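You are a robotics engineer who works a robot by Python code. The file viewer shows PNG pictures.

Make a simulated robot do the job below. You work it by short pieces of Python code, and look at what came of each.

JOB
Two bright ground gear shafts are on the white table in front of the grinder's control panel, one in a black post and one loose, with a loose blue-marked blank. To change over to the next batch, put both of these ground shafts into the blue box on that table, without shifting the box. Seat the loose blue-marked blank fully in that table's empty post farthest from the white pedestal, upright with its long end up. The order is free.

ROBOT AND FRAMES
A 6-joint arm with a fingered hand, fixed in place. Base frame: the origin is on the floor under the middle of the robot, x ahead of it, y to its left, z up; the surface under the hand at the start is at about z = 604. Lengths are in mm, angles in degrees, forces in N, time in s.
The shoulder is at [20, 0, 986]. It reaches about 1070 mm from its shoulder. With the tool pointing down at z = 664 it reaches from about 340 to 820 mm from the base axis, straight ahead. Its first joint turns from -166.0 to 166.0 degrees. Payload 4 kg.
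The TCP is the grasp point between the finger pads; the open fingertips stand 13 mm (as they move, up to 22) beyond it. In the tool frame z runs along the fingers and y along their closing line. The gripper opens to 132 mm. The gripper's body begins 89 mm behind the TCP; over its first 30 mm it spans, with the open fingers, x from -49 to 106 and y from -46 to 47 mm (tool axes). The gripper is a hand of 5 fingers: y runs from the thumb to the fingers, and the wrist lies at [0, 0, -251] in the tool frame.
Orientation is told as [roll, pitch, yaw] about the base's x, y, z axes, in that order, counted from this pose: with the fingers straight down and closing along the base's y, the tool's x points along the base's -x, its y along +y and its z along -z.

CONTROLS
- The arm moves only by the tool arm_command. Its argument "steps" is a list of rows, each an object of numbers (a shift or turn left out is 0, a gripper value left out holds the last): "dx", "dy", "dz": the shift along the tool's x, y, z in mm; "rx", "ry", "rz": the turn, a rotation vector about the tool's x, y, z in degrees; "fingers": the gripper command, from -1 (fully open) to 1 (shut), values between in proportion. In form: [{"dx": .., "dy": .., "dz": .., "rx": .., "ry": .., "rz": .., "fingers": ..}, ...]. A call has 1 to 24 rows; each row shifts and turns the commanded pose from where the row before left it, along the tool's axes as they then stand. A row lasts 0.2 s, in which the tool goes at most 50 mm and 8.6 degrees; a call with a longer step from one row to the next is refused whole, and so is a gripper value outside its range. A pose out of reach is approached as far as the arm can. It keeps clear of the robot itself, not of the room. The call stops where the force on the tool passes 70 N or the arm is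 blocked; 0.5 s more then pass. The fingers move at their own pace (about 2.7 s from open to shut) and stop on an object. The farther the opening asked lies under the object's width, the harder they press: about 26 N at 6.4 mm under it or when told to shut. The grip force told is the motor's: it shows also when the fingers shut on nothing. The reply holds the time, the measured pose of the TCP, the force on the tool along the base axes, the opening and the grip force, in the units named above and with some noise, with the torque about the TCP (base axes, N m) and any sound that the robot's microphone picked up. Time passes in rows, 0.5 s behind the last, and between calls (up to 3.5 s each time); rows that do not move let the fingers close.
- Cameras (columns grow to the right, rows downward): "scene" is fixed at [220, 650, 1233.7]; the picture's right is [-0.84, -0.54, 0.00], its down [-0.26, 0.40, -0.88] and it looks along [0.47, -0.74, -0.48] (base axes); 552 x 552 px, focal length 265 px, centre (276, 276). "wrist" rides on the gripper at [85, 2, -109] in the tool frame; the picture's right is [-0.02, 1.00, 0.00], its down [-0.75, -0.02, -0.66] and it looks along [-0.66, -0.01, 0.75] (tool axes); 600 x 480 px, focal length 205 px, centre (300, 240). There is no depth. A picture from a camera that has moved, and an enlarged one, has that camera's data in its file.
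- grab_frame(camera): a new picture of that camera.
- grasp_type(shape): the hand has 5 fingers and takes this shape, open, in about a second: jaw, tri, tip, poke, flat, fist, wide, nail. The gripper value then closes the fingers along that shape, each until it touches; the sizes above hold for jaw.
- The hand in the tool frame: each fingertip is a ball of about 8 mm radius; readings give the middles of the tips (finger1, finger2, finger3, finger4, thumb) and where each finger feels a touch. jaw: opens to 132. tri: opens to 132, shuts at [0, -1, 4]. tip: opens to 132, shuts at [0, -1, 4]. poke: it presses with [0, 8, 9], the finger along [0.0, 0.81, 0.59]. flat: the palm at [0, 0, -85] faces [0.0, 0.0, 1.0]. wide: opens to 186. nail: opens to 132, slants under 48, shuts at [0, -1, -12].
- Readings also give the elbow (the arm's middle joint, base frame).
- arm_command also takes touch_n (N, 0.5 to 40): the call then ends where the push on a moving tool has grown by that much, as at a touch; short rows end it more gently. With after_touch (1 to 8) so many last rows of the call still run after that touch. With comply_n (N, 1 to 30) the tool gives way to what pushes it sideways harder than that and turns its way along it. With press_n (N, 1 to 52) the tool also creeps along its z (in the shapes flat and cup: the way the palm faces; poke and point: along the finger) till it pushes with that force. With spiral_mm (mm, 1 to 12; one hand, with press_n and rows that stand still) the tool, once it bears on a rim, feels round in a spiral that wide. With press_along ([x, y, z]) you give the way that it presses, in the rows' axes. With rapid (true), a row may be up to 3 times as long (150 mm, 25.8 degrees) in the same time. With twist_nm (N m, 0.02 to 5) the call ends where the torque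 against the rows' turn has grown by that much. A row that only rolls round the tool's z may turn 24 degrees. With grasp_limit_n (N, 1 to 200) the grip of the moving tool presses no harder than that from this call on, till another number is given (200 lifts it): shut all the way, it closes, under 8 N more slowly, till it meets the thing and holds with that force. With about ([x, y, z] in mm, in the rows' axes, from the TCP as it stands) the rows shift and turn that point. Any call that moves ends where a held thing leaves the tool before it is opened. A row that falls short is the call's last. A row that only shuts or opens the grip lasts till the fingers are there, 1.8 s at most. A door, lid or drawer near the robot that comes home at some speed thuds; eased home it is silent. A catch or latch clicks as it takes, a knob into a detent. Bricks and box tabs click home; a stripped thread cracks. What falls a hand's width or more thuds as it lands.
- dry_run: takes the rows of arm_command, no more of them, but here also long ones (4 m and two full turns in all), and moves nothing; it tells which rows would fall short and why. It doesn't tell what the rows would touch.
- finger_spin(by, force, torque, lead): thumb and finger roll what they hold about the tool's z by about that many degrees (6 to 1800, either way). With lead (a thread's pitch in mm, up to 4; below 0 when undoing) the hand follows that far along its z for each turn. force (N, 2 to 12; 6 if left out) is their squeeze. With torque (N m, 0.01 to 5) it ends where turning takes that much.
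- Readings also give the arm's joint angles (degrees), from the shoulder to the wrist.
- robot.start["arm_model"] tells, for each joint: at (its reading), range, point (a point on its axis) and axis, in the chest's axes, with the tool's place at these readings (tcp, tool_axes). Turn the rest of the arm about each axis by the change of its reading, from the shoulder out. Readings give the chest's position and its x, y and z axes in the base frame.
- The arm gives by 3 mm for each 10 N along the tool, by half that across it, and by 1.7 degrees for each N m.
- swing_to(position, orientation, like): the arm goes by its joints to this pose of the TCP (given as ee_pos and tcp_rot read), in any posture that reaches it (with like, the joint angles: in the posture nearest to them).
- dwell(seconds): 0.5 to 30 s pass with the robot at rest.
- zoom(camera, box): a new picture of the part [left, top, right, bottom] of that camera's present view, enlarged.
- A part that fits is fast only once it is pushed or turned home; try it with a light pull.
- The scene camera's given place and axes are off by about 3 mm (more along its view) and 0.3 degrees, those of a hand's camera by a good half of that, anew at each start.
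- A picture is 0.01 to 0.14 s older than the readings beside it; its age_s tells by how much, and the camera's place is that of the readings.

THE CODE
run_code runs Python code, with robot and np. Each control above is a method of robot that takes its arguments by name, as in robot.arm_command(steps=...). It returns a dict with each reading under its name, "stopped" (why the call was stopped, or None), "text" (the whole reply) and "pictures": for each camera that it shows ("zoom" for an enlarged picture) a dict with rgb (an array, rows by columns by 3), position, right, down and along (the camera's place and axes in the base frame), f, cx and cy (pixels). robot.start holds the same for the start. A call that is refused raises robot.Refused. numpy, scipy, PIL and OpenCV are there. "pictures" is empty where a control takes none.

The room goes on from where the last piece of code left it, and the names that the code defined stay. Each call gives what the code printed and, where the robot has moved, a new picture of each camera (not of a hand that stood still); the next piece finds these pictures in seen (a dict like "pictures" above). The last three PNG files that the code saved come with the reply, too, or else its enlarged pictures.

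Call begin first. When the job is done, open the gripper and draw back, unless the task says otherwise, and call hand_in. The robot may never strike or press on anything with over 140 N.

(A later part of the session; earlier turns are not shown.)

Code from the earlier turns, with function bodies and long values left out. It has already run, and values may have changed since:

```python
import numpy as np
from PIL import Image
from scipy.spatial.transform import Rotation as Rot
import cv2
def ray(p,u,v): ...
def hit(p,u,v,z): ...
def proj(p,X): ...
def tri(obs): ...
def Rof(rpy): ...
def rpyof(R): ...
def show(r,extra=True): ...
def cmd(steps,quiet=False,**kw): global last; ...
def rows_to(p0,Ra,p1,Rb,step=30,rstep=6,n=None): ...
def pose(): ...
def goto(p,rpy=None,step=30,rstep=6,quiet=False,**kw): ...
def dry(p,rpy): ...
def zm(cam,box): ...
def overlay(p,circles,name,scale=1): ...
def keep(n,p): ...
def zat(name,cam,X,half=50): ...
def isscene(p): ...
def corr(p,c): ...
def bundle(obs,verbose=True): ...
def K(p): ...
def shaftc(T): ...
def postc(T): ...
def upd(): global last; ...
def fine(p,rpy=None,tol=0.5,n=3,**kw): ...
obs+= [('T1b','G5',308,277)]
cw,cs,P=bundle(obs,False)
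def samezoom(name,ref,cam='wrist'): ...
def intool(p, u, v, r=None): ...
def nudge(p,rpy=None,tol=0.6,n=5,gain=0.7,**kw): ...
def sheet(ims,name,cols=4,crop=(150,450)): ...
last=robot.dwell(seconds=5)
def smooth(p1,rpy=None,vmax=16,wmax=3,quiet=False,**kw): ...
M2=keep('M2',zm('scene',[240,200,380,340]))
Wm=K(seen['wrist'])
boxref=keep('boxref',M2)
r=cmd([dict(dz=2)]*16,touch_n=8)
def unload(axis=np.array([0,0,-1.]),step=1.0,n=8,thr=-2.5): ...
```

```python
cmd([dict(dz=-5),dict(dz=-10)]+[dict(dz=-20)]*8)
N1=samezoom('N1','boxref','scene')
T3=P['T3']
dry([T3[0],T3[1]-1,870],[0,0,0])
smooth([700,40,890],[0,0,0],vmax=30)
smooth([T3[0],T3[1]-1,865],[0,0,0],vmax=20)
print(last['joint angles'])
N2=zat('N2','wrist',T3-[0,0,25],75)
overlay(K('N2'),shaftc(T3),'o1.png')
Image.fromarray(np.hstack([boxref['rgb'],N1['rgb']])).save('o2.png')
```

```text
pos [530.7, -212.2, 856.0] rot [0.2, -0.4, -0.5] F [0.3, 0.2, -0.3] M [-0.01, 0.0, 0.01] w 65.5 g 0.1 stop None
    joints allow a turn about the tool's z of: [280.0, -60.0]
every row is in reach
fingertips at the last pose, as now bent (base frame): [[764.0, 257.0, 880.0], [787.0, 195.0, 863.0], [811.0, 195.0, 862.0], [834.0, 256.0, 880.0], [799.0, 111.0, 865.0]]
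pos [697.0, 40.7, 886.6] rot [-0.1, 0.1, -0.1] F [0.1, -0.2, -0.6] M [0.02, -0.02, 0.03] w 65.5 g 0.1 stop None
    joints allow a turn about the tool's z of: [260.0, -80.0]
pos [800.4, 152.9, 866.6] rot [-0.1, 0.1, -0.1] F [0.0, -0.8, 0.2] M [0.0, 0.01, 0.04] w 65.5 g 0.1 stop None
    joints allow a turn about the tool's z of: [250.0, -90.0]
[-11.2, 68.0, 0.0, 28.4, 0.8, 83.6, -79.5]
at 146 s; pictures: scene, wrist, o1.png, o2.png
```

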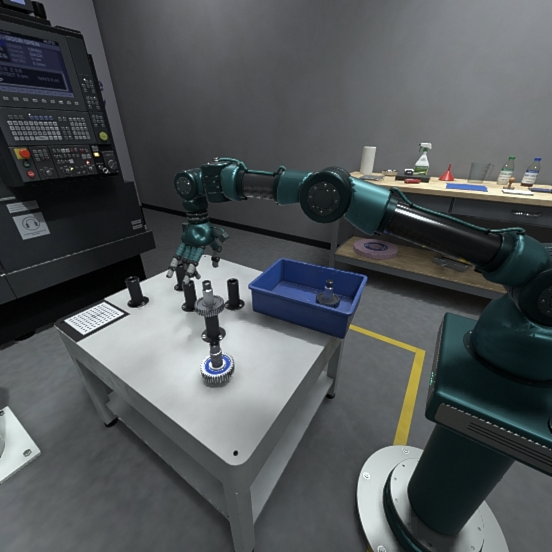

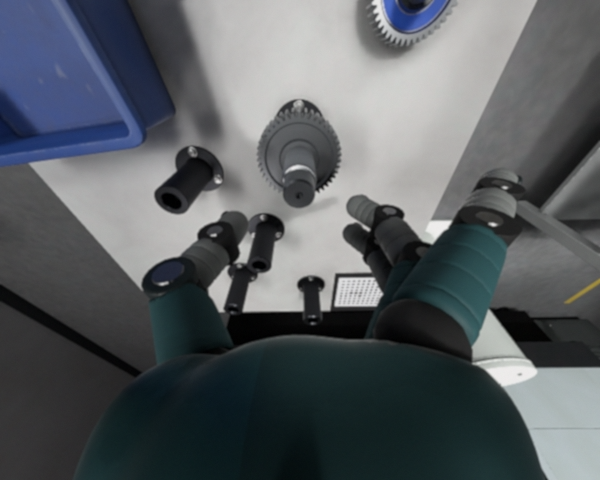

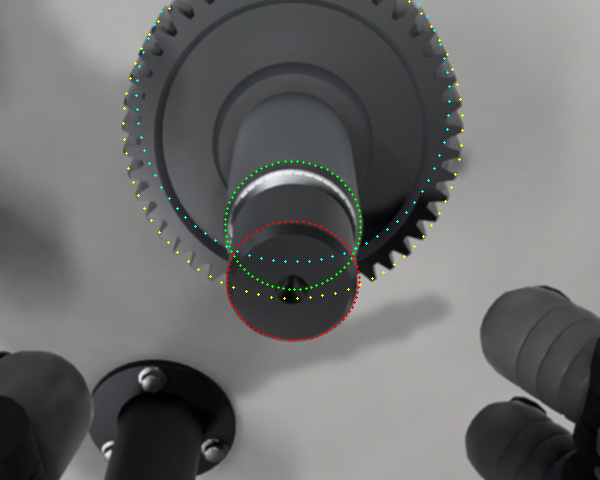

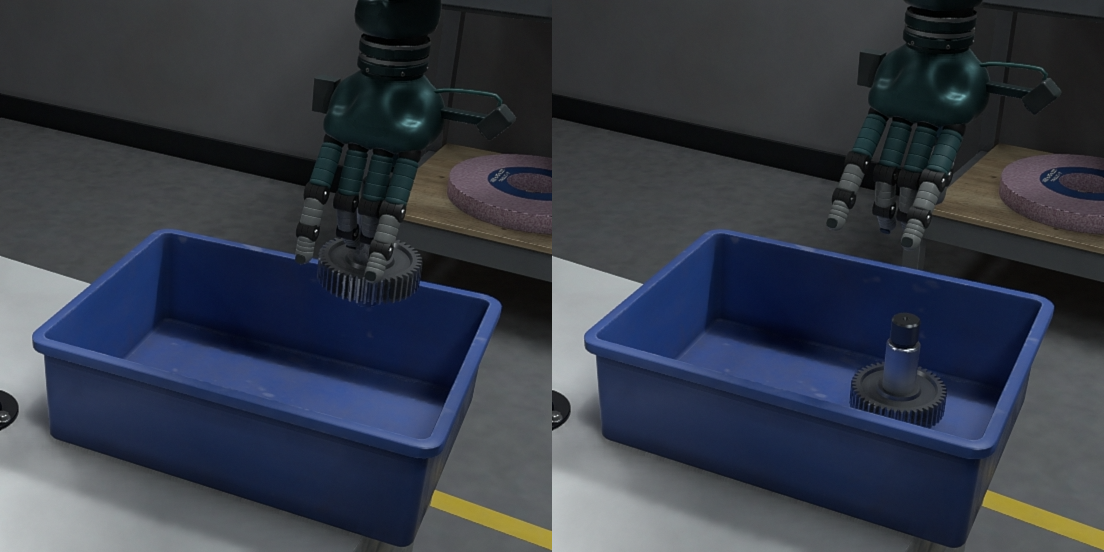

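```python
obs+=[('T3','N2',293,289)]
N3=zat('N3','wrist',P['p4'],50)
print(proj(K('N3'),P['p4']))
r=goto([T3[0],T3[1]-1,830],[0,0,0],step=10,touch_n=6)
assert not r['stopped']
r=goto([T3[0],T3[1]-1,775],[0,0,0],step=10,touch_n=6)
assert not r['stopped']
nudge([T3[0],T3[1]-1,768],[0,0,0])
N4=keep('N4',zm('wrist',[200,170,400,330]))
overlay(K('N4'),shaftc(T3),'o1.png');overlay(K('N3'),postc(P['p4']),'o2.png');
```

```text
[288.62148322 237.41781995]
pos [804.3, 154.3, 831.1] rot [-0.1, 0.0, 0.4] F [-0.4, 0.4, -0.1] M [0.0, 0.01, 0.01] w 65.5 g 0.0 stop None
    joints allow a turn about the tool's z of: [250.0, -90.0]
pos [803.3, 154.2, 774.1] rot [0.0, 0.2, -0.1] F [-0.6, -0.6, -0.2] M [-0.01, 0.0, 0.01] w 65.5 g 0.0 stop None
    joints allow a turn about the tool's z of: [250.0, -90.0]
pos [802.7, 153.6, 769.0] rot [0.0, 0.2, -0.1] F [0.6, 0.1, 0.0] M [-0.01, -0.02, 0.01] w 65.5 g 0.0 stop None
at 153 s; pictures: scene, wrist, o1.png, o2.png
```

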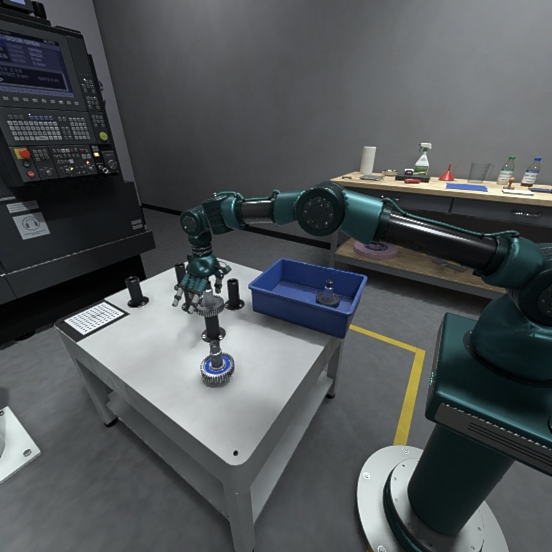

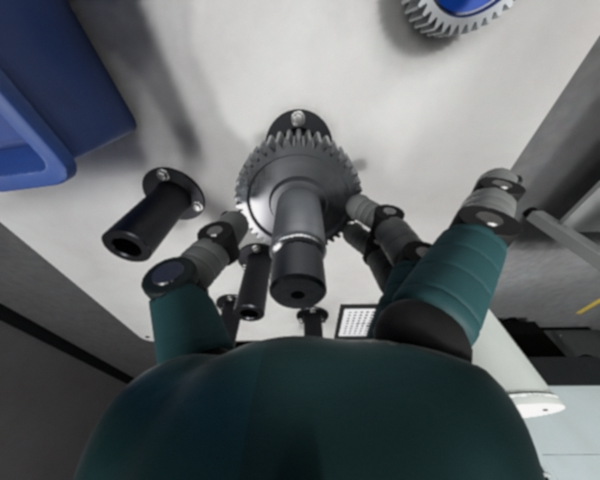

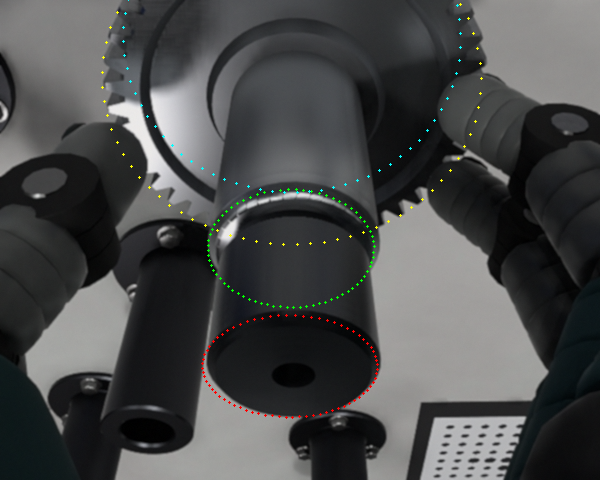

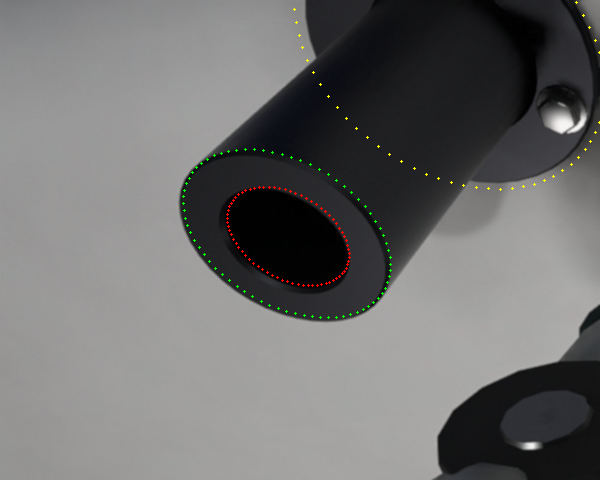

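```python
obs+=[('T3','N4',293,375),('p4','N3',286,239)]
cmd([dict(fingers=0.35)])
cmd([dict(fingers=1),dict(),dict(),dict()],grasp_limit_n=60);print(last['fingertips'])
last=robot.dwell(seconds=1.5);show(last);print(last['fingertips'])
seatedpose=dict(last)
ims=[zm('wrist',[200,170,400,330])['rgb']]
assert last['grasp_force']>23
for i in range(7):
    cmd([dict(dz=-1.5 if i<5 else -3),dict(),dict()],quiet=True)
    print(last['ee_pos'],last['mean force'] if 'mean force' in last else last['wrist_force'],last['width'],last['grasp_force'],[last['fingertips'][j] for j in (1,2,4)])
    ims.append(zm('wrist',[200,170,400,330])['rgb'])
sheet(ims,'o1.png')
```

```text
pos [802.3, 153.5, 768.7] rot [0.3, -0.4, -0.1] F [-0.5, 0.4, -0.6] M [0.01, -0.01, 0.02] w 41.4 g 0.0 stop None
    mean force: [0.16, -0.09, -0.27]
    joints allow a turn about the tool's z of: [250.0, -90.0]
pos [803.1, 153.9, 767.3] rot [0.4, -0.4, -0.1] F [0.2, 1.5, -0.2] M [0.06, 0.01, 0.01] w 25.8 g 17.9 stop None
    mean force: [0.22, 1.23, 0.02]
    touch: [-, [8.5, 15.0, 4.6], [-8.8, 14.8, 4.8], -, [-0.4, -14.4, 1.8]]
    joints allow a turn about the tool's z of: [250.0, -90.0]
[[35.7, 88.3, -1.2], [12.4, 19.6, 5.0], [-11.5, 20.6, 4.4], [-34.7, 81.0, 2.8], [0.7, -23.2, 1.9]]
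pos [803.1, 153.9, 767.4] rot [0.4, -0.4, -0.1] F [-0.2, 1.7, 0.4] M [0.08, 0.02, 0.04] w 25.8 g 18.6 stop None
    mean force: [-0.21, 2.0, 0.1]
    touch: [-, [8.8, 14.5, 4.8], [-8.5, 14.7, 5.0], -, [0.0, -15.6, 1.8]]
[[35.7, 88.3, -1.2], [12.4, 19.6, 5.0], [-11.5, 20.6, 4.4], [-35.5, 77.6, 4.7], [0.7, -23.2, 1.9]]
Traceback (most recent call last):
  File "code38", line 8, in <module>
    assert last['grasp_force']>23
           ^^^^^^^^^^^^^^^^^^^^^^
AssertionError
at 158 s; pictures: scene, wrist, 207_zoom.png
```

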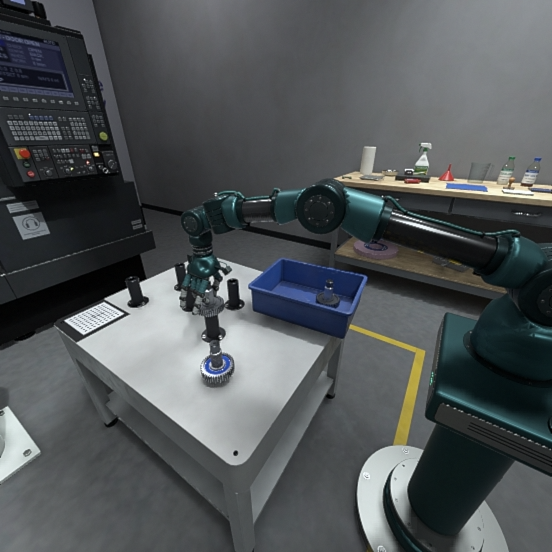

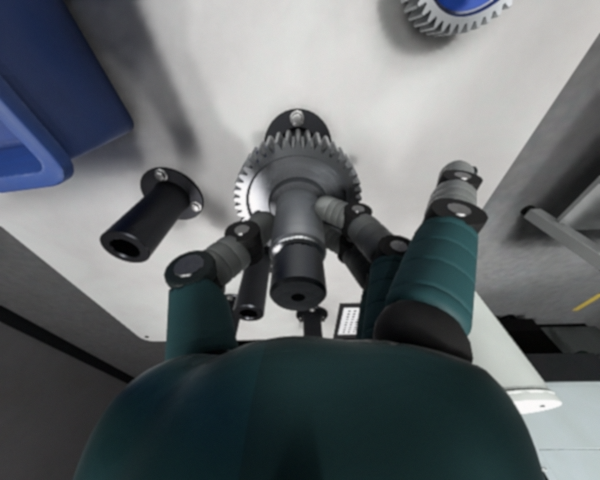

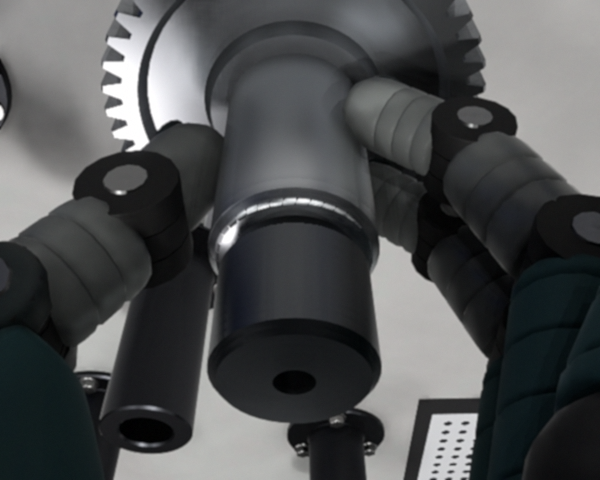

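```python
cmd([dict(fingers=0.3),dict()])
cmd([dict(dy=-1.2),dict(fingers=0.4),dict(),dict()])
cmd([dict(fingers=1),dict(),dict(),dict()],grasp_limit_n=60);print(last['fingertips'])
last=robot.dwell(seconds=1.5);show(last);print(last['fingertips'])
```

```text
pos [802.3, 152.4, 768.7] rot [0.3, -0.3, -0.1] F [-0.5, 0.3, 0.2] M [0.0, 0.02, 0.03] w 46.1 g 0.1 stop None
    mean force: [-0.06, 0.53, -0.18]
    joints allow a turn about the tool's z of: [250.0, -90.0]
pos [802.0, 152.2, 767.6] rot [0.3, -0.3, -0.1] F [-0.1, -0.9, 0.0] M [0.01, 0.0, 0.01] w 40.2 g 0.0 stop None
    mean force: [-0.18, -0.02, 0.2]
    joints allow a turn about the tool's z of: [250.0, -90.0]
pos [802.0, 152.6, 767.2] rot [0.4, -0.3, -0.1] F [-0.8, 2.1, -0.3] M [0.07, 0.0, 0.05] w 26.1 g 21.3 stop None
    mean force: [-0.17, 0.98, -0.1]
    touch: [-, [9.3, 16.1, 5.2], [-8.7, 16.6, 4.6], -, [0.0, -13.4, 2.5]]
    joints allow a turn about the tool's z of: [250.0, -90.0]
[[34.6, 85.4, -0.2], [12.2, 20.0, 4.9], [-12.1, 21.2, 5.1], [-34.9, 87.0, 0.3], [-0.2, -20.3, 1.5]]
pos [802.0, 152.5, 767.2] rot [0.4, -0.3, -0.1] F [-0.1, 2.8, 0.4] M [0.07, 0.0, 0.0] w 25.9 g 25.7 stop None
    mean force: [-0.8, 1.67, 0.1]
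    touch: [-, [9.5, 16.8, 5.0], [-8.5, 16.3, 4.9], -, [-0.3, -14.1, 1.9]]
[[35.0, 78.0, 3.8], [12.2, 20.0, 4.9], [-12.1, 21.2, 5.1], [-35.0, 77.5, 2.6], [-0.2, -20.3, 1.5]]
at 165 s; pictures: scene, wrist
```

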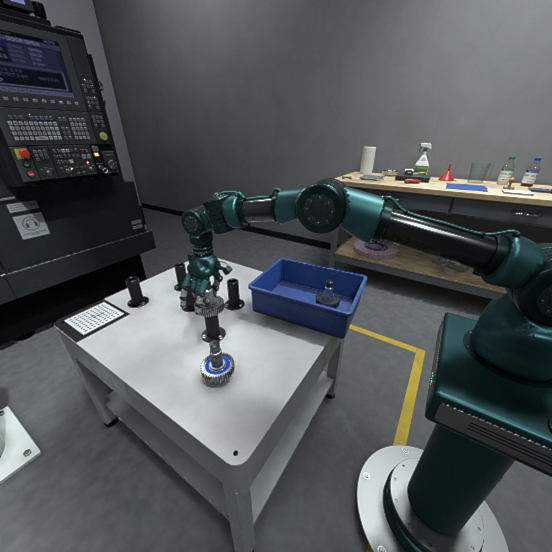

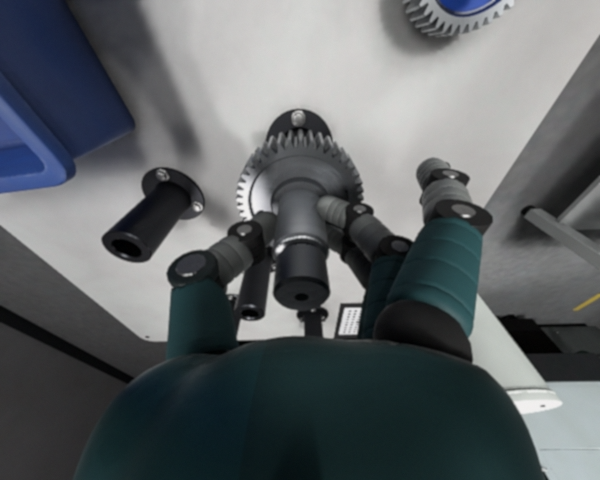

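```python
seatedpose=dict(last)
ims=[zm('wrist',[200,170,400,330])['rgb']]
for i in range(7):
    cmd([dict(dz=-1.5 if i<5 else -3),dict(),dict()],quiet=True)
    F=last.get('mean force',last['wrist_force'])
    print(last['ee_pos'],F,last['width'],last['grasp_force'],[last['fingertips'][j] for j in (1,2,4)])
    ims.append(zm('wrist',[200,170,400,330])['rgb'])
    if F[2]<-22: break
sheet(ims,'o1.png')
```

```text
[801.9, 152.6, 767.3] [0.39, 0.58, -3.14] 25.6 26.0 [[12.2, 20.0, 4.9], [-12.1, 21.2, 5.1], [-0.2, -20.3, 1.5]]
[801.9, 152.6, 767.5] [0.21, 0.3, -6.47] 25.5 26.2 [[12.2, 20.0, 4.9], [-12.1, 21.2, 5.1], [-0.2, -20.3, 1.5]]
[801.9, 152.6, 767.7] [0.22, 0.48, -8.93] 25.3 25.6 [[12.2, 20.0, 4.9], [-12.1, 21.2, 5.1], [-0.2, -20.3, 1.5]]
[803.0, 152.2, 767.2] [0.43, 1.02, -11.97] 24.9 26.3 [[12.2, 20.0, 4.9], [-12.1, 21.2, 5.1], [-0.2, -20.3, 1.5]]
[802.6, 153.3, 768.8] [-0.03, -0.26, -14.11] 24.7 26.1 [[11.9, 20.7, 6.9], [-12.1, 21.2, 5.1], [-0.2, -20.3, 1.5]]
[802.4, 152.1, 771.9] [0.02, 0.07, -16.44] 24.8 26.2 [[11.9, 20.7, 6.9], [-12.1, 21.2, 5.1], [-0.2, -20.3, 1.5]]
[801.7, 151.8, 780.4] [-0.29, 0.23, -16.04] 24.8 25.9 [[11.9, 20.7, 6.9], [-12.1, 21.2, 5.1], [-0.2, -20.3, 1.5]]
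at 170 s; pictures: scene, wrist, o1.png
```

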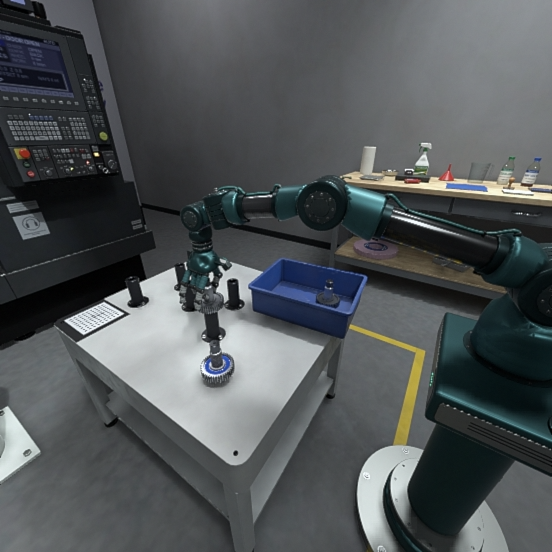

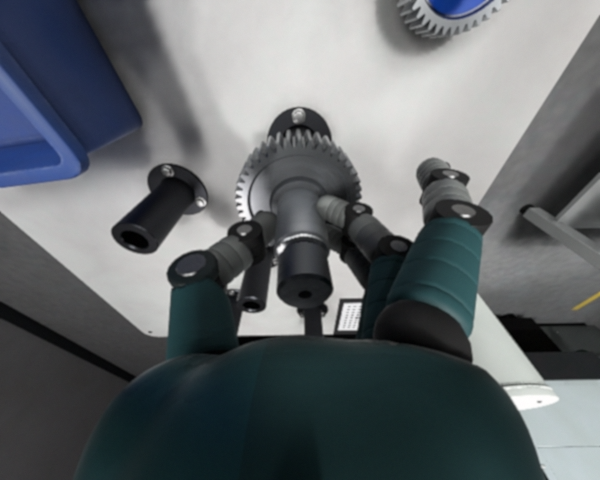

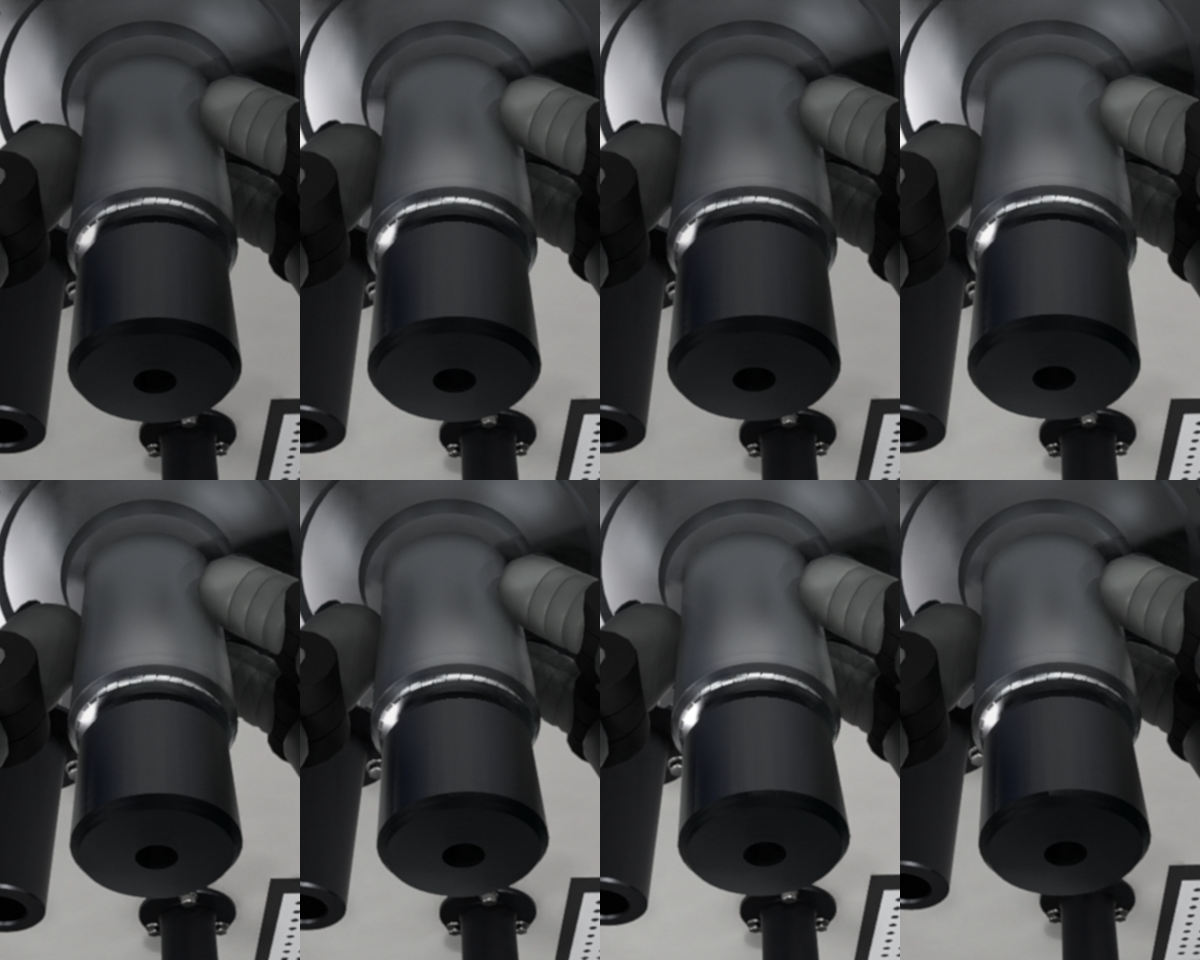

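```python
r=cmd([dict(dz=-2)]*8,touch_n=6)
assert not r['stopped']
r=smooth([801,152,845],[0,0,0],vmax=10)
O1=keep('O1',zm('scene',[160,245,252,337]));O2=keep('O2',zm('wrist',[200,90,400,330]))
Image.fromarray(cv2.resize(np.clip((O1['rgb']/255.)**0.7*255,0,255).astype(np.uint8),None,fx=2,fy=2,interpolation=cv2.INTER_CUBIC)).save('o1.png')
Image.fromarray(O2['rgb']).save('o2.png')
```

```text
pos [802.3, 151.3, 794.7] rot [0.2, -0.3, -0.1] F [-0.1, -0.5, -16.8] M [-0.03, 0.05, 0.02] w 24.8 g 25.8 stop None
    touch: [-, [9.3, 15.4, 5.0], [-8.9, 17.1, 4.9], -, [-0.2, -13.5, 3.2]]
    joints allow a turn about the tool's z of: [250.0, -90.0]
pos [801.4, 152.1, 845.5] rot [-0.2, 0.0, 0.4] F [-0.1, 1.2, -17.0] M [0.0, -0.03, 0.02] w 25.2 g 26.0 stop None
    touch: [-, [8.7, 16.6, 4.5], [-9.0, 16.5, 4.9], -, [0.2, -14.1, 3.1]]
    joints allow a turn about the tool's z of: [250.0, -90.0]
at 174 s; pictures: scene, wrist, o1.png, o2.png
```

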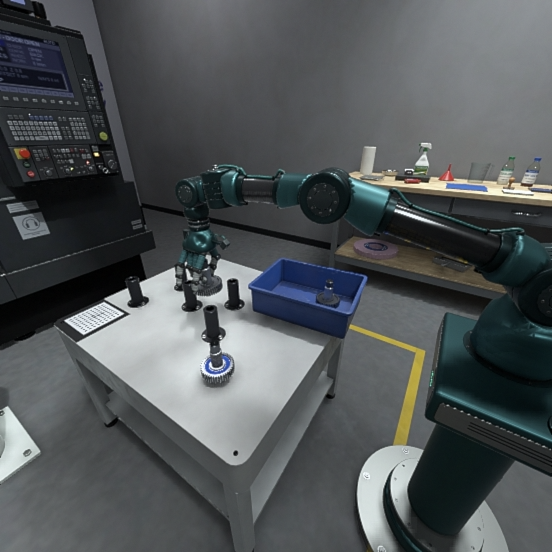

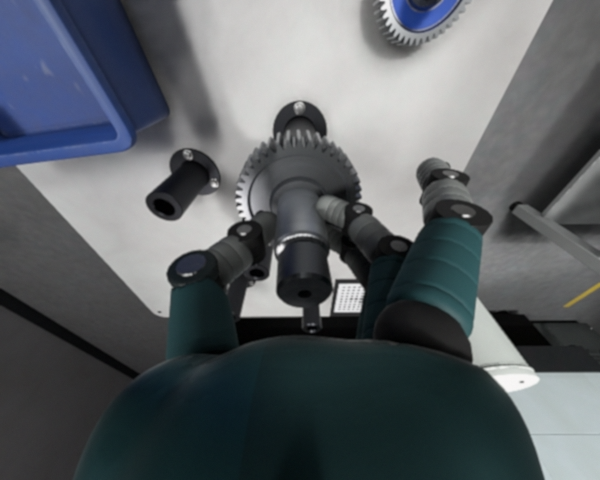

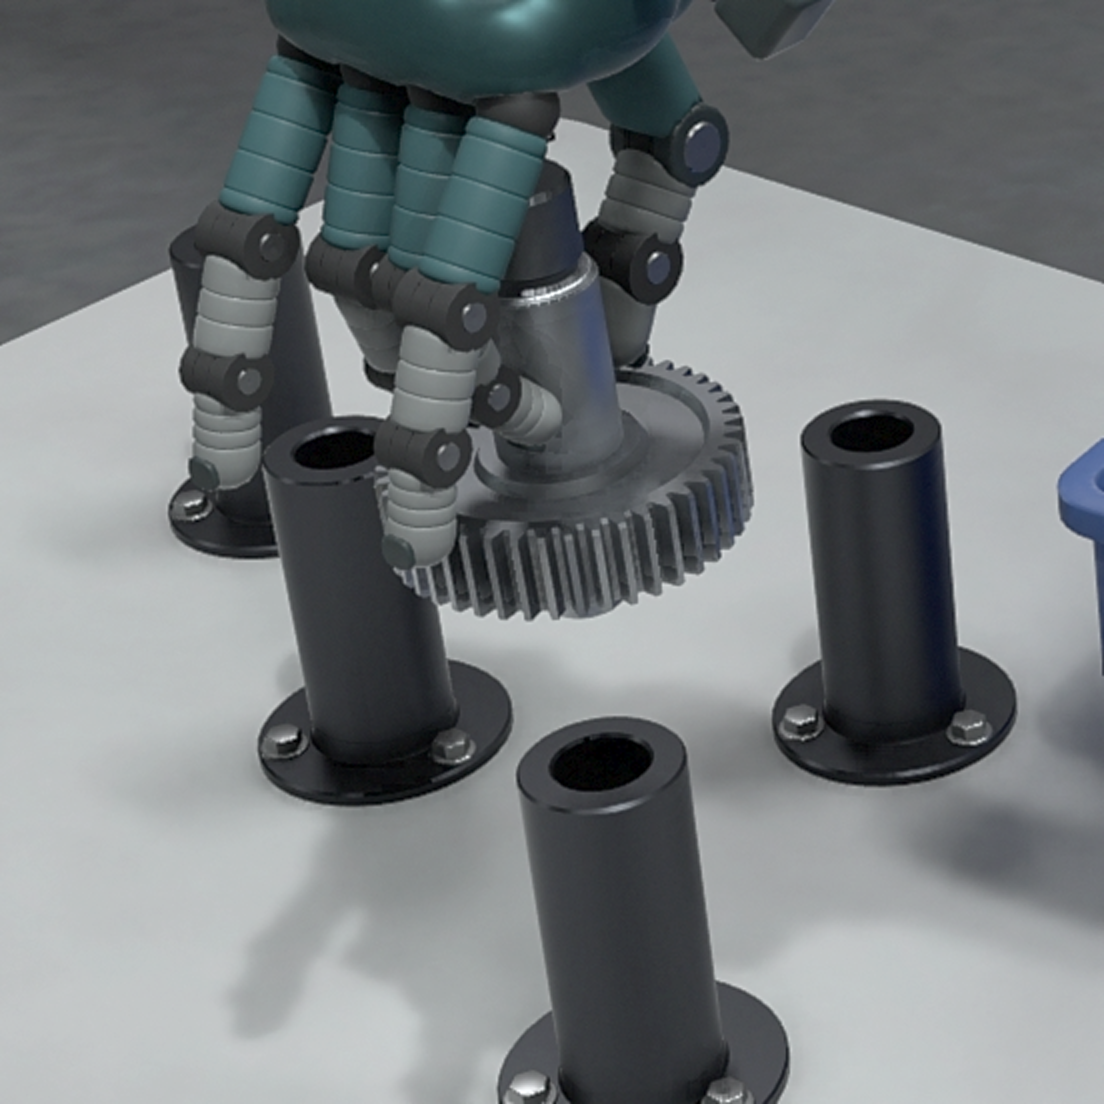

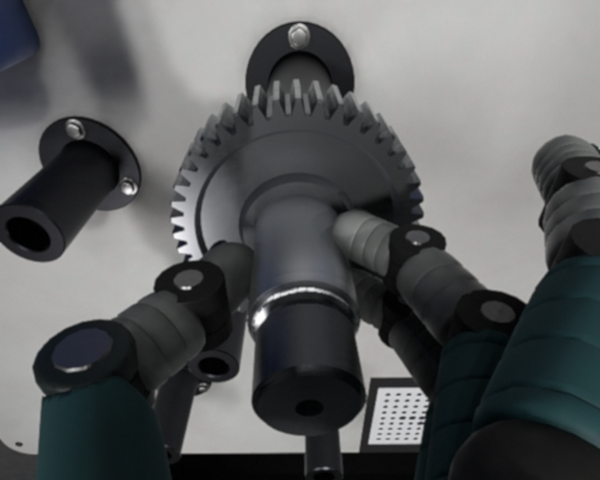

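```python
r=smooth([740,0,845],[0,0,0],vmax=14)
assert not r['stopped'] and r['wrist_force'][2]<-13
r=smooth([685,-195,840],[0,0,0],vmax=14)
O3=samezoom('O3','boxref','scene')
```

```text
pos [740.0, 1.1, 845.9] rot [-0.2, 0.1, -0.1] F [0.5, 0.0, -16.2] M [0.0, 0.04, -0.02] w 25.2 g 26.1 stop None
    touch: [-, [8.6, 15.5, 4.3], [-8.9, 17.1, 6.0], -, [-0.4, -13.4, 2.6]]
    joints allow a turn about the tool's z of: [260.0, -80.0]
pos [683.2, -194.4, 838.8] rot [0.2, -0.3, 0.0] F [-0.1, 1.1, -16.5] M [-0.04, 0.01, 0.02] w 25.0 g 26.4 stop None
    touch: [-, [9.2, 15.5, 4.7], [-9.2, 16.2, 4.8], -, [1.5, -14.0, 3.5]]
    joints allow a turn about the tool's z of: [270.0, -60.0]
at 181 s; pictures: scene, wrist, 237_zoom.png
```

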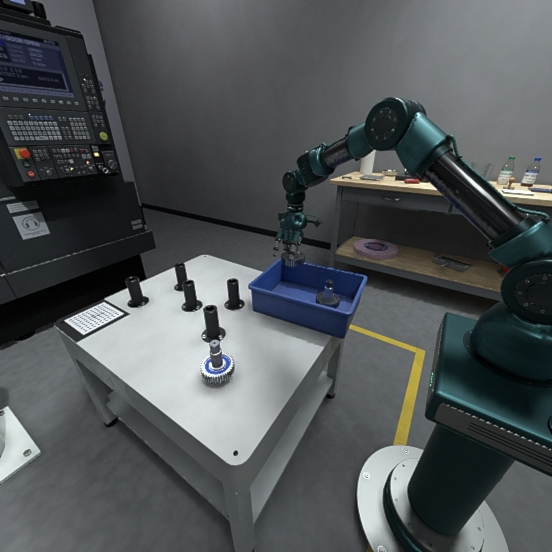

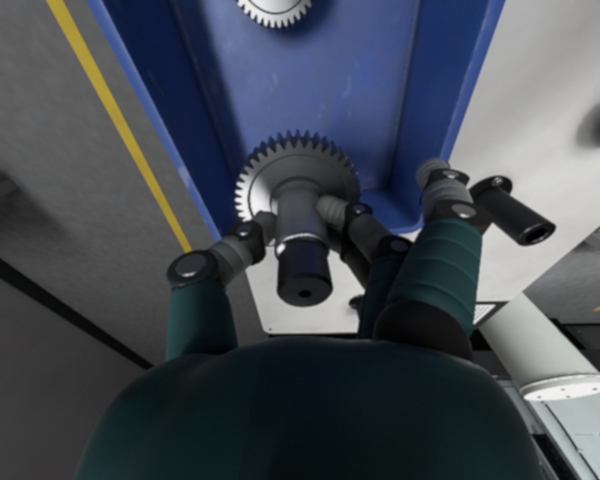

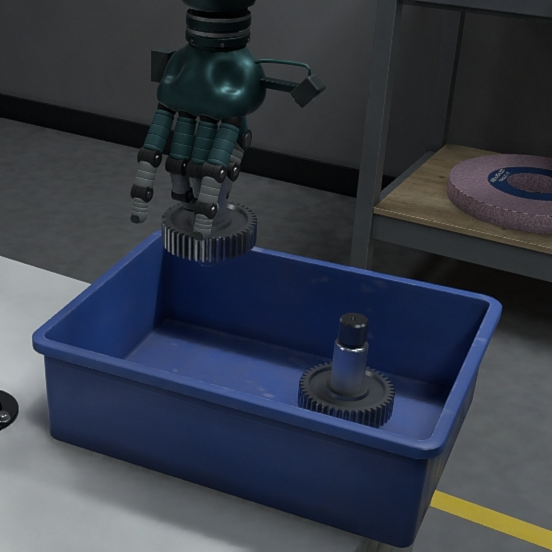

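```python
r=smooth([682,-195,705],[0,0,0],vmax=14)
assert not r['stopped'] and r['wrist_force'][2]<-13
r=cmd([dict(dz=2)]*16,touch_n=8)
assert r['stopped'] and 678<r['ee_pos'][2]<692
unload()
cmd([dict(fingers=0.6),dict(fingers=0.5),dict(fingers=0.4),dict(fingers=0.3),dict(fingers=0.2),dict(fingers=0.0),dict(),dict()])
```

```text
pos [682.4, -195.6, 705.3] rot [0.1, 0.1, 0.1] F [0.5, 0.7, -16.0] M [0.0, -0.01, 0.02] w 25.0 g 25.8 stop None
    touch: [-, [9.0, 15.6, 5.8], [-8.4, 17.0, 5.0], -, [0.3, -14.5, 3.0]]
    joints allow a turn about the tool's z of: [270.0, -60.0]
pos [682.6, -195.6, 683.9] rot [0.1, 0.1, 0.1] F [0.7, 0.0, -13.5] M [0.02, 0.03, -0.03] w 25.2 g 25.8 stop stopped in row 14: the force on the tool changed by as much as was asked; the commanded pose now lies on the row's line, as far along as the tool got
    touch: [-, [9.5, 15.7, 4.4], [-9.0, 16.4, 5.4], -, [0.0, -13.4, 1.3]]
    joints allow a turn about the tool's z of: [270.0, -60.0]
    stopped in row 14: the force on the tool changed by as much as was asked; the commanded pose now lies on the row's line, as far along as the tool got
[682.6, -195.6, 683.8] [-0.35, -0.08, -12.62]
[682.7, -195.7, 683.7] [-0.23, -0.16, -10.03]
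[682.3, -195.3, 683.5] [-0.28, -1.36, -7.56]
[682.6, -194.8, 683.9] [-0.41, -1.03, -4.21]
[682.6, -195.0, 683.7] [-0.23, -1.26, -1.7]
pos [682.1, -196.0, 684.4] rot [0.1, 0.0, 0.1] F [1.2, 0.4, 0.0] M [-0.02, 0.02, 0.01] w 64.6 g 0.0 stop None
    mean force: [0.07, -0.33, -1.17]
    joints allow a turn about the tool's z of: [270.0, -60.0]
at 196 s; pictures: scene, wrist
```

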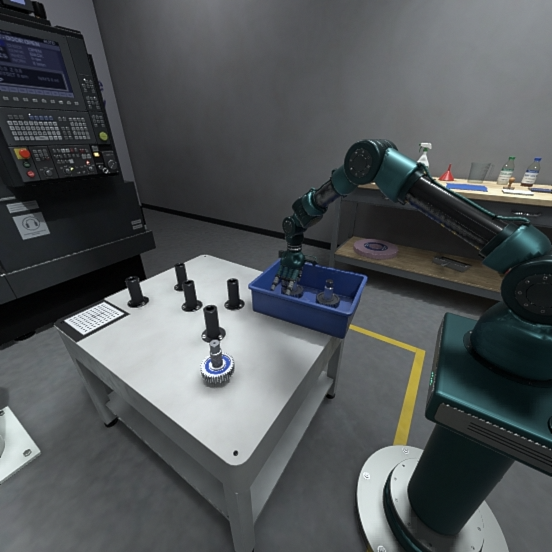

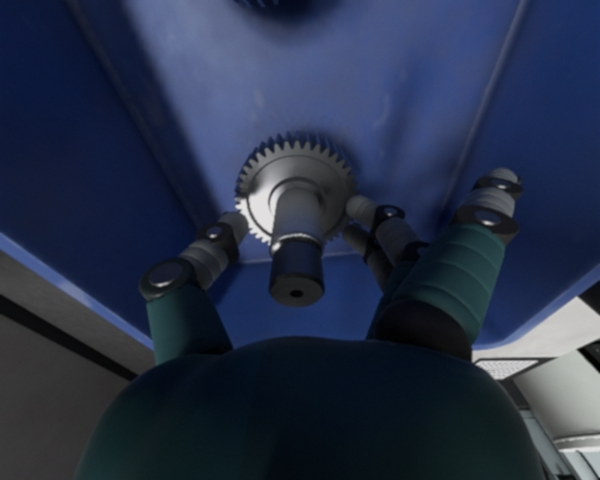

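```python
cmd([dict(dz=-5),dict(dz=-10)]+[dict(dz=-20)]*8)
O4=samezoom('O4','boxref','scene')
cw,cs,P=bundle(obs)
p4=P['p4']
for th in (0,6,8,10,12):
    for zz in (768,825):
        p0,Ra=pose()
        t=robot.dry_run(steps=rows_to(p0,Ra,[p4[0]+2,p4[1],zz],Rof([0,-th,0]),n=4))['text']
        print(th,zz,t.split('\n')[0][:200])
```

```text
pos [681.8, -194.4, 855.3] rot [0.1, 0.0, 0.1] F [-0.2, 0.1, -0.1] M [0.04, 0.01, 0.0] w 64.6 g 0.0 stop None
    joints allow a turn about the tool's z of: [280.0, -60.0]
cw [ 0.76  0.44 -0.03 -0.15  0.24  0.32] [0.63 1.   0.98 0.1  0.09 0.07]
cs [ 1.8  -4.06 -0.28  0.25 -0.21 -0.13]
T1 [526.2 292.2 732.5] [0.9 0.6 2.1]
T1b [529.5 228.8 731.5] [1.1 0.8 2.1]
T2 [658.3 278.7 732.7] [0.7 0.5 1.5]
T3 [802.5 154.5 821.5] [0.6 0.4 1.5]
b4a [830.4 -29.5 615.6] [0.7 0.6 2.1]
b4b [ 8.813e+02 -4.000e-01  6.155e+02] [0.8 0.6 2.1]
p1 [1218.2  178.4  718.8] [1.9 0.8 2.1]
p2 [1160.9  -12.3  717.5] [2.2 0.9 2.2]
p3 [1004.9   74.4  718.1] [1.2 0.6 1.9]
p4 [865.  -31.  716.3] [0.5 0.5 1.6]
[('p4', 'B1', [-0.8, -0.0]), ('p4', 'Za', [0.5, 2.2]), ('T3', 'D2', [0.9, 0.5])]
0 768 would fall short: row 4 (row 4: the arm is stretched; short by 51.0 mm and 0.0 degrees; no clear posture reaches the last pose from here; it does with the tool turned by [0.0, -30.0, 0.0] degrees abou
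0 825 would fall short: row 4 (row 4: the arm is stretched; short by 55.0 mm and 0.0 degrees; no clear posture reaches the last pose from here; it does with the tool turned by [0.0, -30.0, 0.0] degrees abou
6 768 would fall short: row 4 (row 4: the arm is stretched; short by 12.0 mm and 0.0 degrees; no clear posture reaches the last pose from here; it does with the tool turned by [21.0, -21.0, 2.0] degrees abo
6 825 would fall short: row 4 (row 4: the arm is stretched; short by 19.0 mm and 0.0 degrees; no clear posture reaches the last pose from here; it does with the tool turned by [21.0, -21.0, 2.0] degrees abo
8 768 every row is in reach
8 825 would fall short: row 4 (row 4: the arm is stretched; short by 5.0 mm and 0.0 degrees; no clear posture reaches the last pose from here; it does with the tool turned by [0.0, -15.0, 0.0] degrees about
10 768 every row is in reach
10 825 every row is in reach
12 768 every row is in reach
12 825 every row is in reach
at 198 s; pictures: scene, wrist, 249_zoom.png
```

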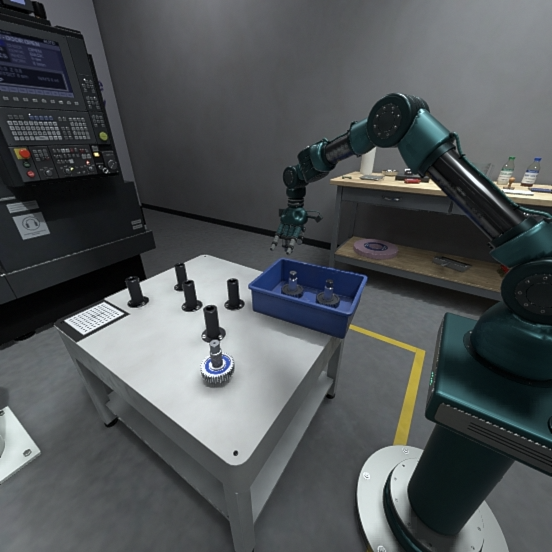

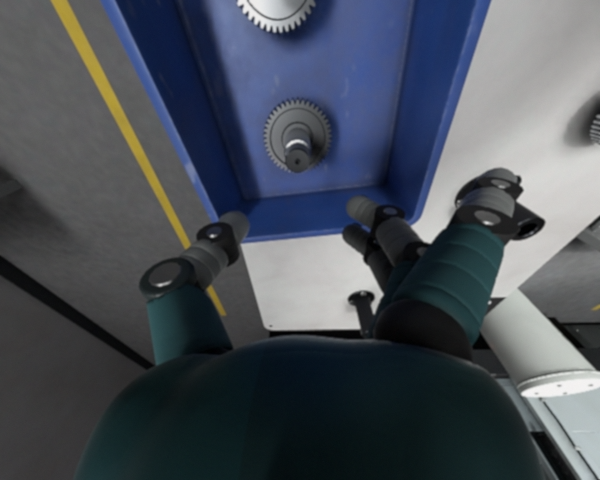

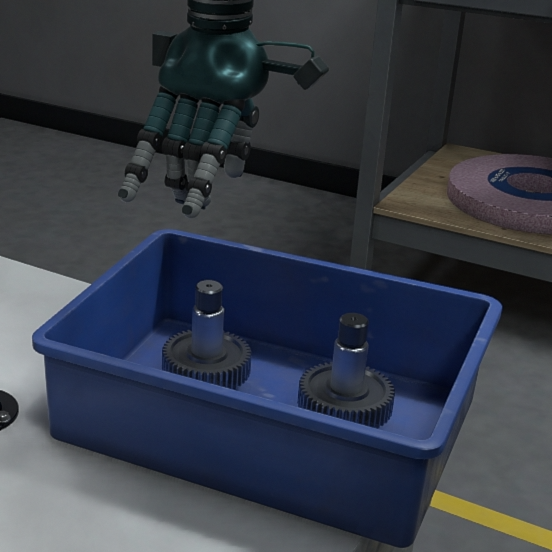

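```python
LEAN=[0,-12,0]
smooth([800,-60,850],LEAN,vmax=25)
smooth([p4[0],p4[1],795],LEAN,vmax=15)
nudge([p4[0],p4[1],795],LEAN)
print(last['joint angles'])
upd()
Q1=zat('Q1','wrist',p4,50);posQ1=dict(last)
Q0=keep('Q0',robot.grab_frame(camera='wrist')['pictures']['wrist'])
smooth([p4[0],p4[1],768],LEAN,vmax=10)
upd();show(last)
Q2=zat('Q2','wrist',p4,50);posQ2=dict(last)
a=overlay(K('Q1'),postc(p4),'t.png');b=overlay(K('Q2'),postc(p4),'t.png')
g=lambda im: np.clip((im/255.)**0.6*255,0,255).astype(np.uint8)
Image.fromarray(np.vstack([np.hstack([a,b]),np.hstack([g(Q1['rgb']),g(Q2['rgb'])])])).save('o1.png')
```

```text
pos [801.2, -60.7, 848.7] rot [0.0, -11.9, -0.3] F [0.7, 0.0, 0.0] M [-0.02, -0.02, 0.0] w 64.6 g 0.0 stop None
    joints allow a turn about the tool's z of: [260.0, -70.0]
pos [864.8, -31.1, 793.2] rot [0.1, -11.8, 0.2] F [0.3, -0.2, 0.4] M [-0.01, -0.02, -0.04] w 64.6 g 0.0 stop None
    joints allow a turn about the tool's z of: [260.0, -80.0]
pos [866.8, -30.2, 795.7] rot [0.2, -12.0, 0.1] F [-0.1, -0.6, 0.6] M [0.03, -0.01, 0.0] w 64.6 g 0.0 stop None
[2.5, 69.5, 0.0, 37.5, -1.7, 60.9, -91.1]
pos [863.9, -31.8, 767.7] rot [0.2, -12.0, 0.0] F [0.1, -0.3, 0.3] M [0.01, 0.01, -0.01] w 64.6 g 0.0 stop None
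    joints allow a turn about the tool's z of: [260.0, -80.0]
pos [864.0, -31.8, 768.1] rot [0.2, -12.0, 0.0] F [0.8, -0.5, -1.3] M [-0.01, -0.02, 0.01] w 64.6 g 0.1 stop None
    mean force: [0.14, -0.07, -0.47]
at 208 s; pictures: scene, wrist, t.png, o1.png
```

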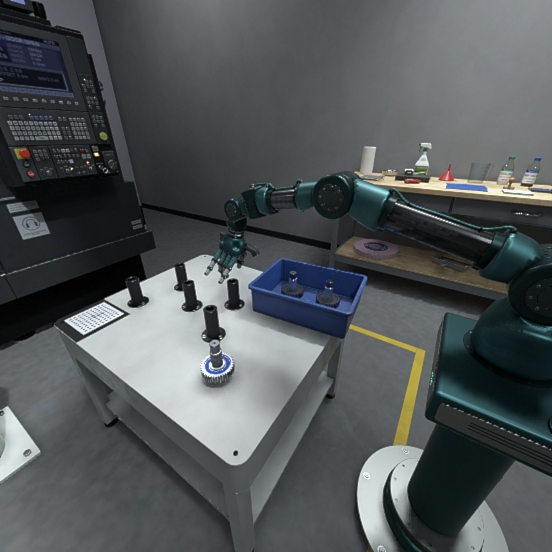

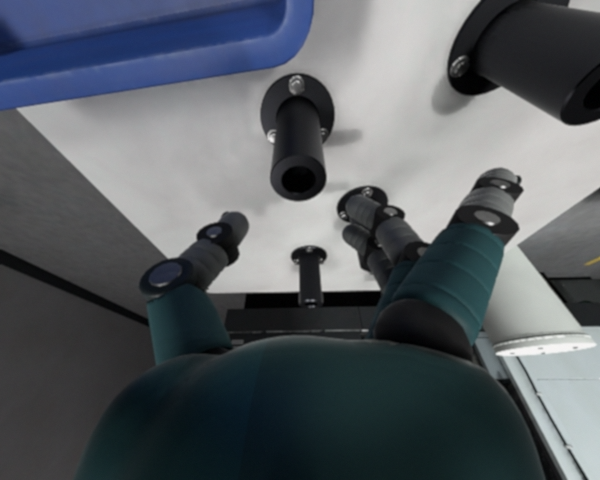

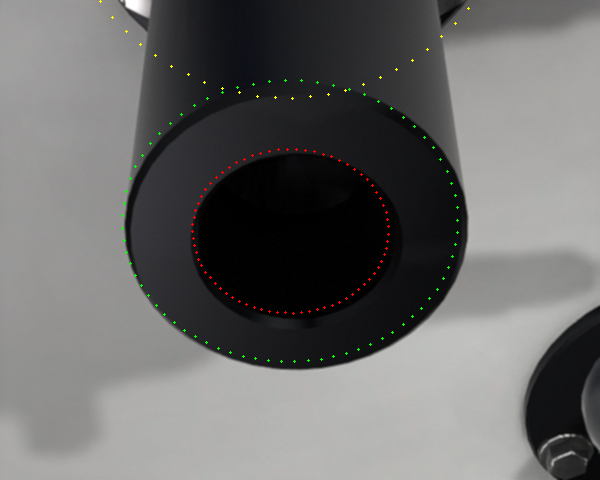

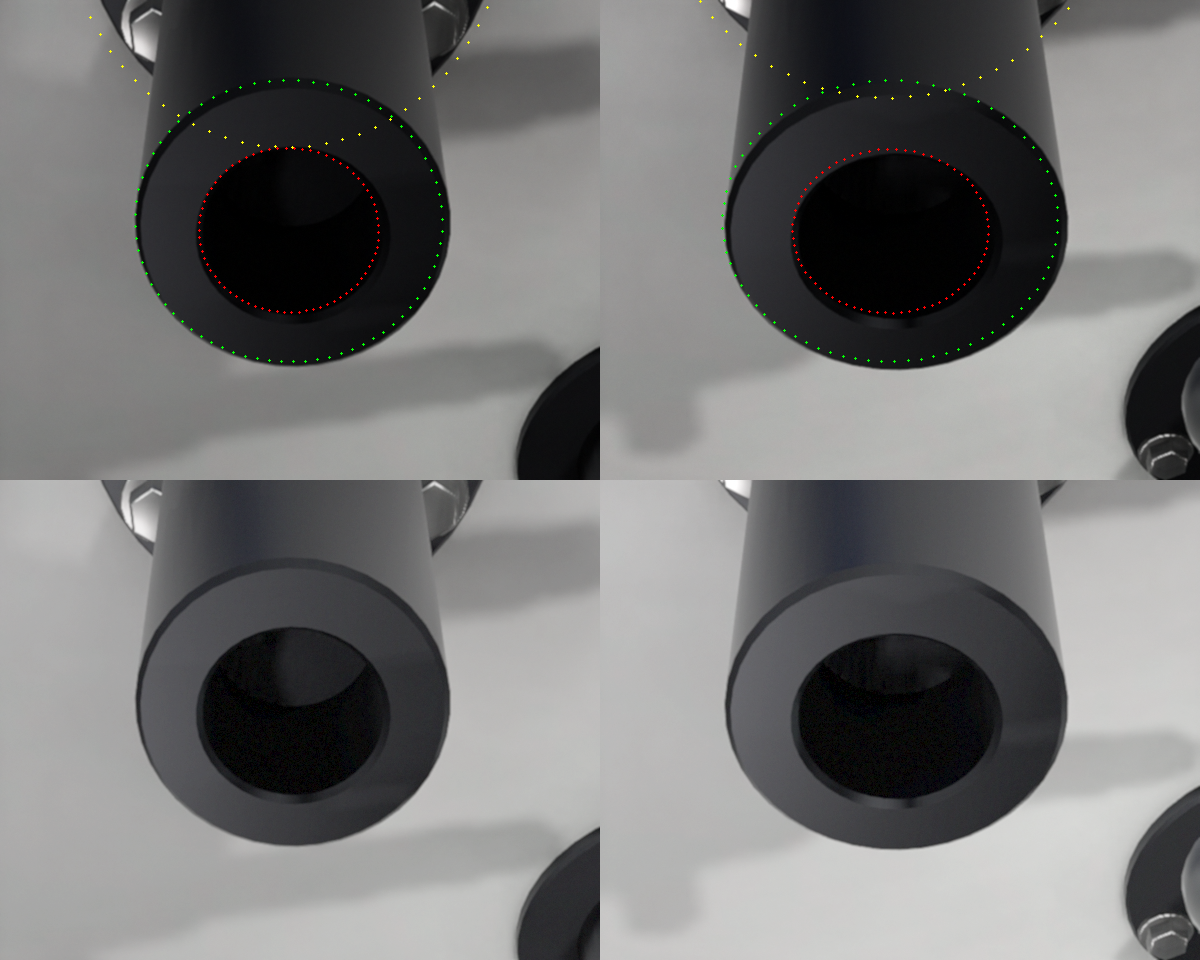

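```python
obs+=[('p4','Q1',294,235),('p4','Q2',297,240.5)]
cw,cs,P=bundle(obs,False);print(P['p4'],P['T2'])
p4=P['p4']
print(hit(K('Q1'),294,235,p4[2]),hit(K('Q2'),297,240.5,p4[2]))
smooth([860,-31,830],LEAN,vmax=20)
T2=P['T2']
smooth([T2[0]-0.85,T2[1]-1.5,830],LEAN,vmax=30)
smooth([T2[0]-0.85,T2[1]-1.5,765],LEAN,vmax=20)
upd()
R1=zat('R1','wrist',T2-[0,0,25],75)
overlay(K('R1'),shaftc(T2),'o1.png');
```

```text
[864.85861261 -30.656808   717.14130317] [658.05688809 278.7618609  733.22581584]
[864.731746   -30.41124882 717.14130317] [865.33014794 -30.31093755 717.14130317]
pos [856.4, -31.4, 829.2] rot [-0.4, -12.0, 0.3] F [0.2, -0.6, -0.1] M [0.01, -0.03, 0.03] w 64.6 g 0.1 stop None
    joints allow a turn about the tool's z of: [260.0, -80.0]
pos [660.0, 278.3, 830.0] rot [-0.2, -11.9, 0.1] F [0.2, -0.1, -0.5] M [0.01, 0.02, 0.04] w 64.6 g 0.1 stop None
    joints allow a turn about the tool's z of: [240.0, -100.0]
pos [657.9, 277.3, 765.8] rot [0.1, -12.2, 0.0] F [-0.7, 0.7, 0.7] M [0.04, 0.0, 0.0] w 64.6 g 0.0 stop None
    joints allow a turn about the tool's z of: [240.0, -100.0]
at 215 s; pictures: scene, wrist, o1.png
```

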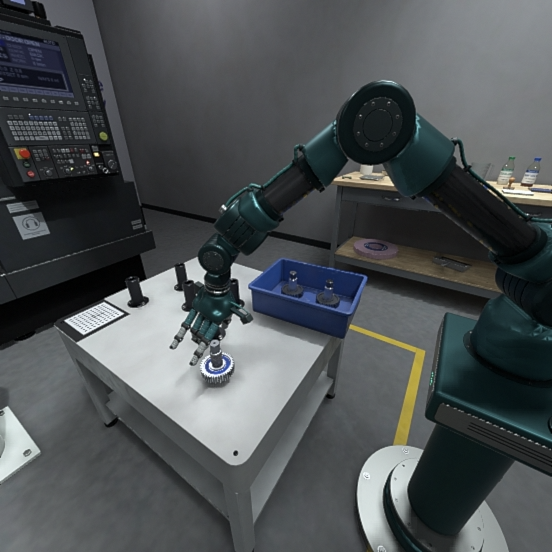

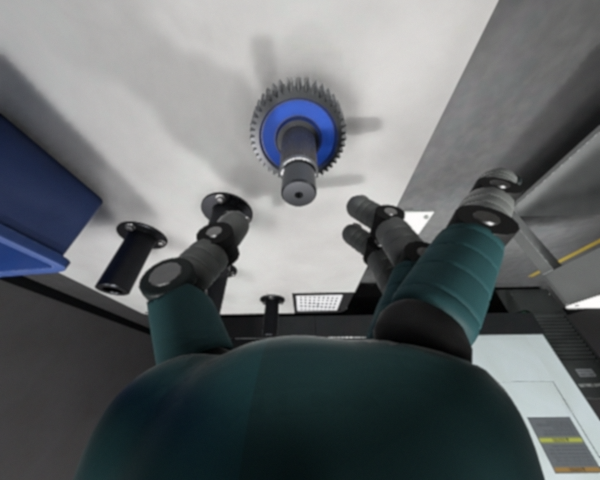

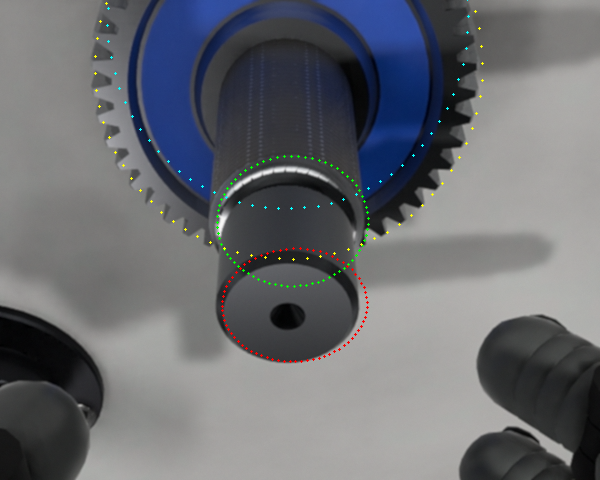

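```python
T2=hit(K('R1'),288,316,732.5);print(T2)
r=goto([T2[0]-0.85,T2[1]-1.5,730],LEAN,step=10,touch_n=6)
assert not r['stopped']
r=goto([T2[0]-0.85,T2[1]-1.5,686],LEAN,step=10,touch_n=6)
assert not r['stopped']
nudge([T2[0]-0.85,T2[1]-1.5,680],LEAN)
upd()
R2=keep('R2',zm('wrist',[200,140,400,300]))
overlay(K('R2'),shaftc(T2),'o1.png');
```

```text
[659.16036064 277.49898096 732.5       ]
pos [657.5, 277.7, 730.6] rot [0.1, -12.2, 0.0] F [-0.6, -0.6, 0.1] M [0.0, -0.02, -0.04] w 64.6 g 0.1 stop None
    joints allow a turn about the tool's z of: [240.0, -100.0]
pos [657.3, 274.9, 685.5] rot [-0.1, -11.7, 0.1] F [-0.1, 0.4, 0.4] M [-0.01, -0.01, 0.01] w 64.6 g 0.1 stop None
    joints allow a turn about the tool's z of: [240.0, -100.0]
pos [659.1, 277.4, 680.5] rot [0.0, -12.0, -0.1] F [0.1, -0.3, -0.8] M [-0.02, 0.02, 0.02] w 64.6 g 0.1 stop None
at 222 s; pictures: scene, wrist, o1.png
```

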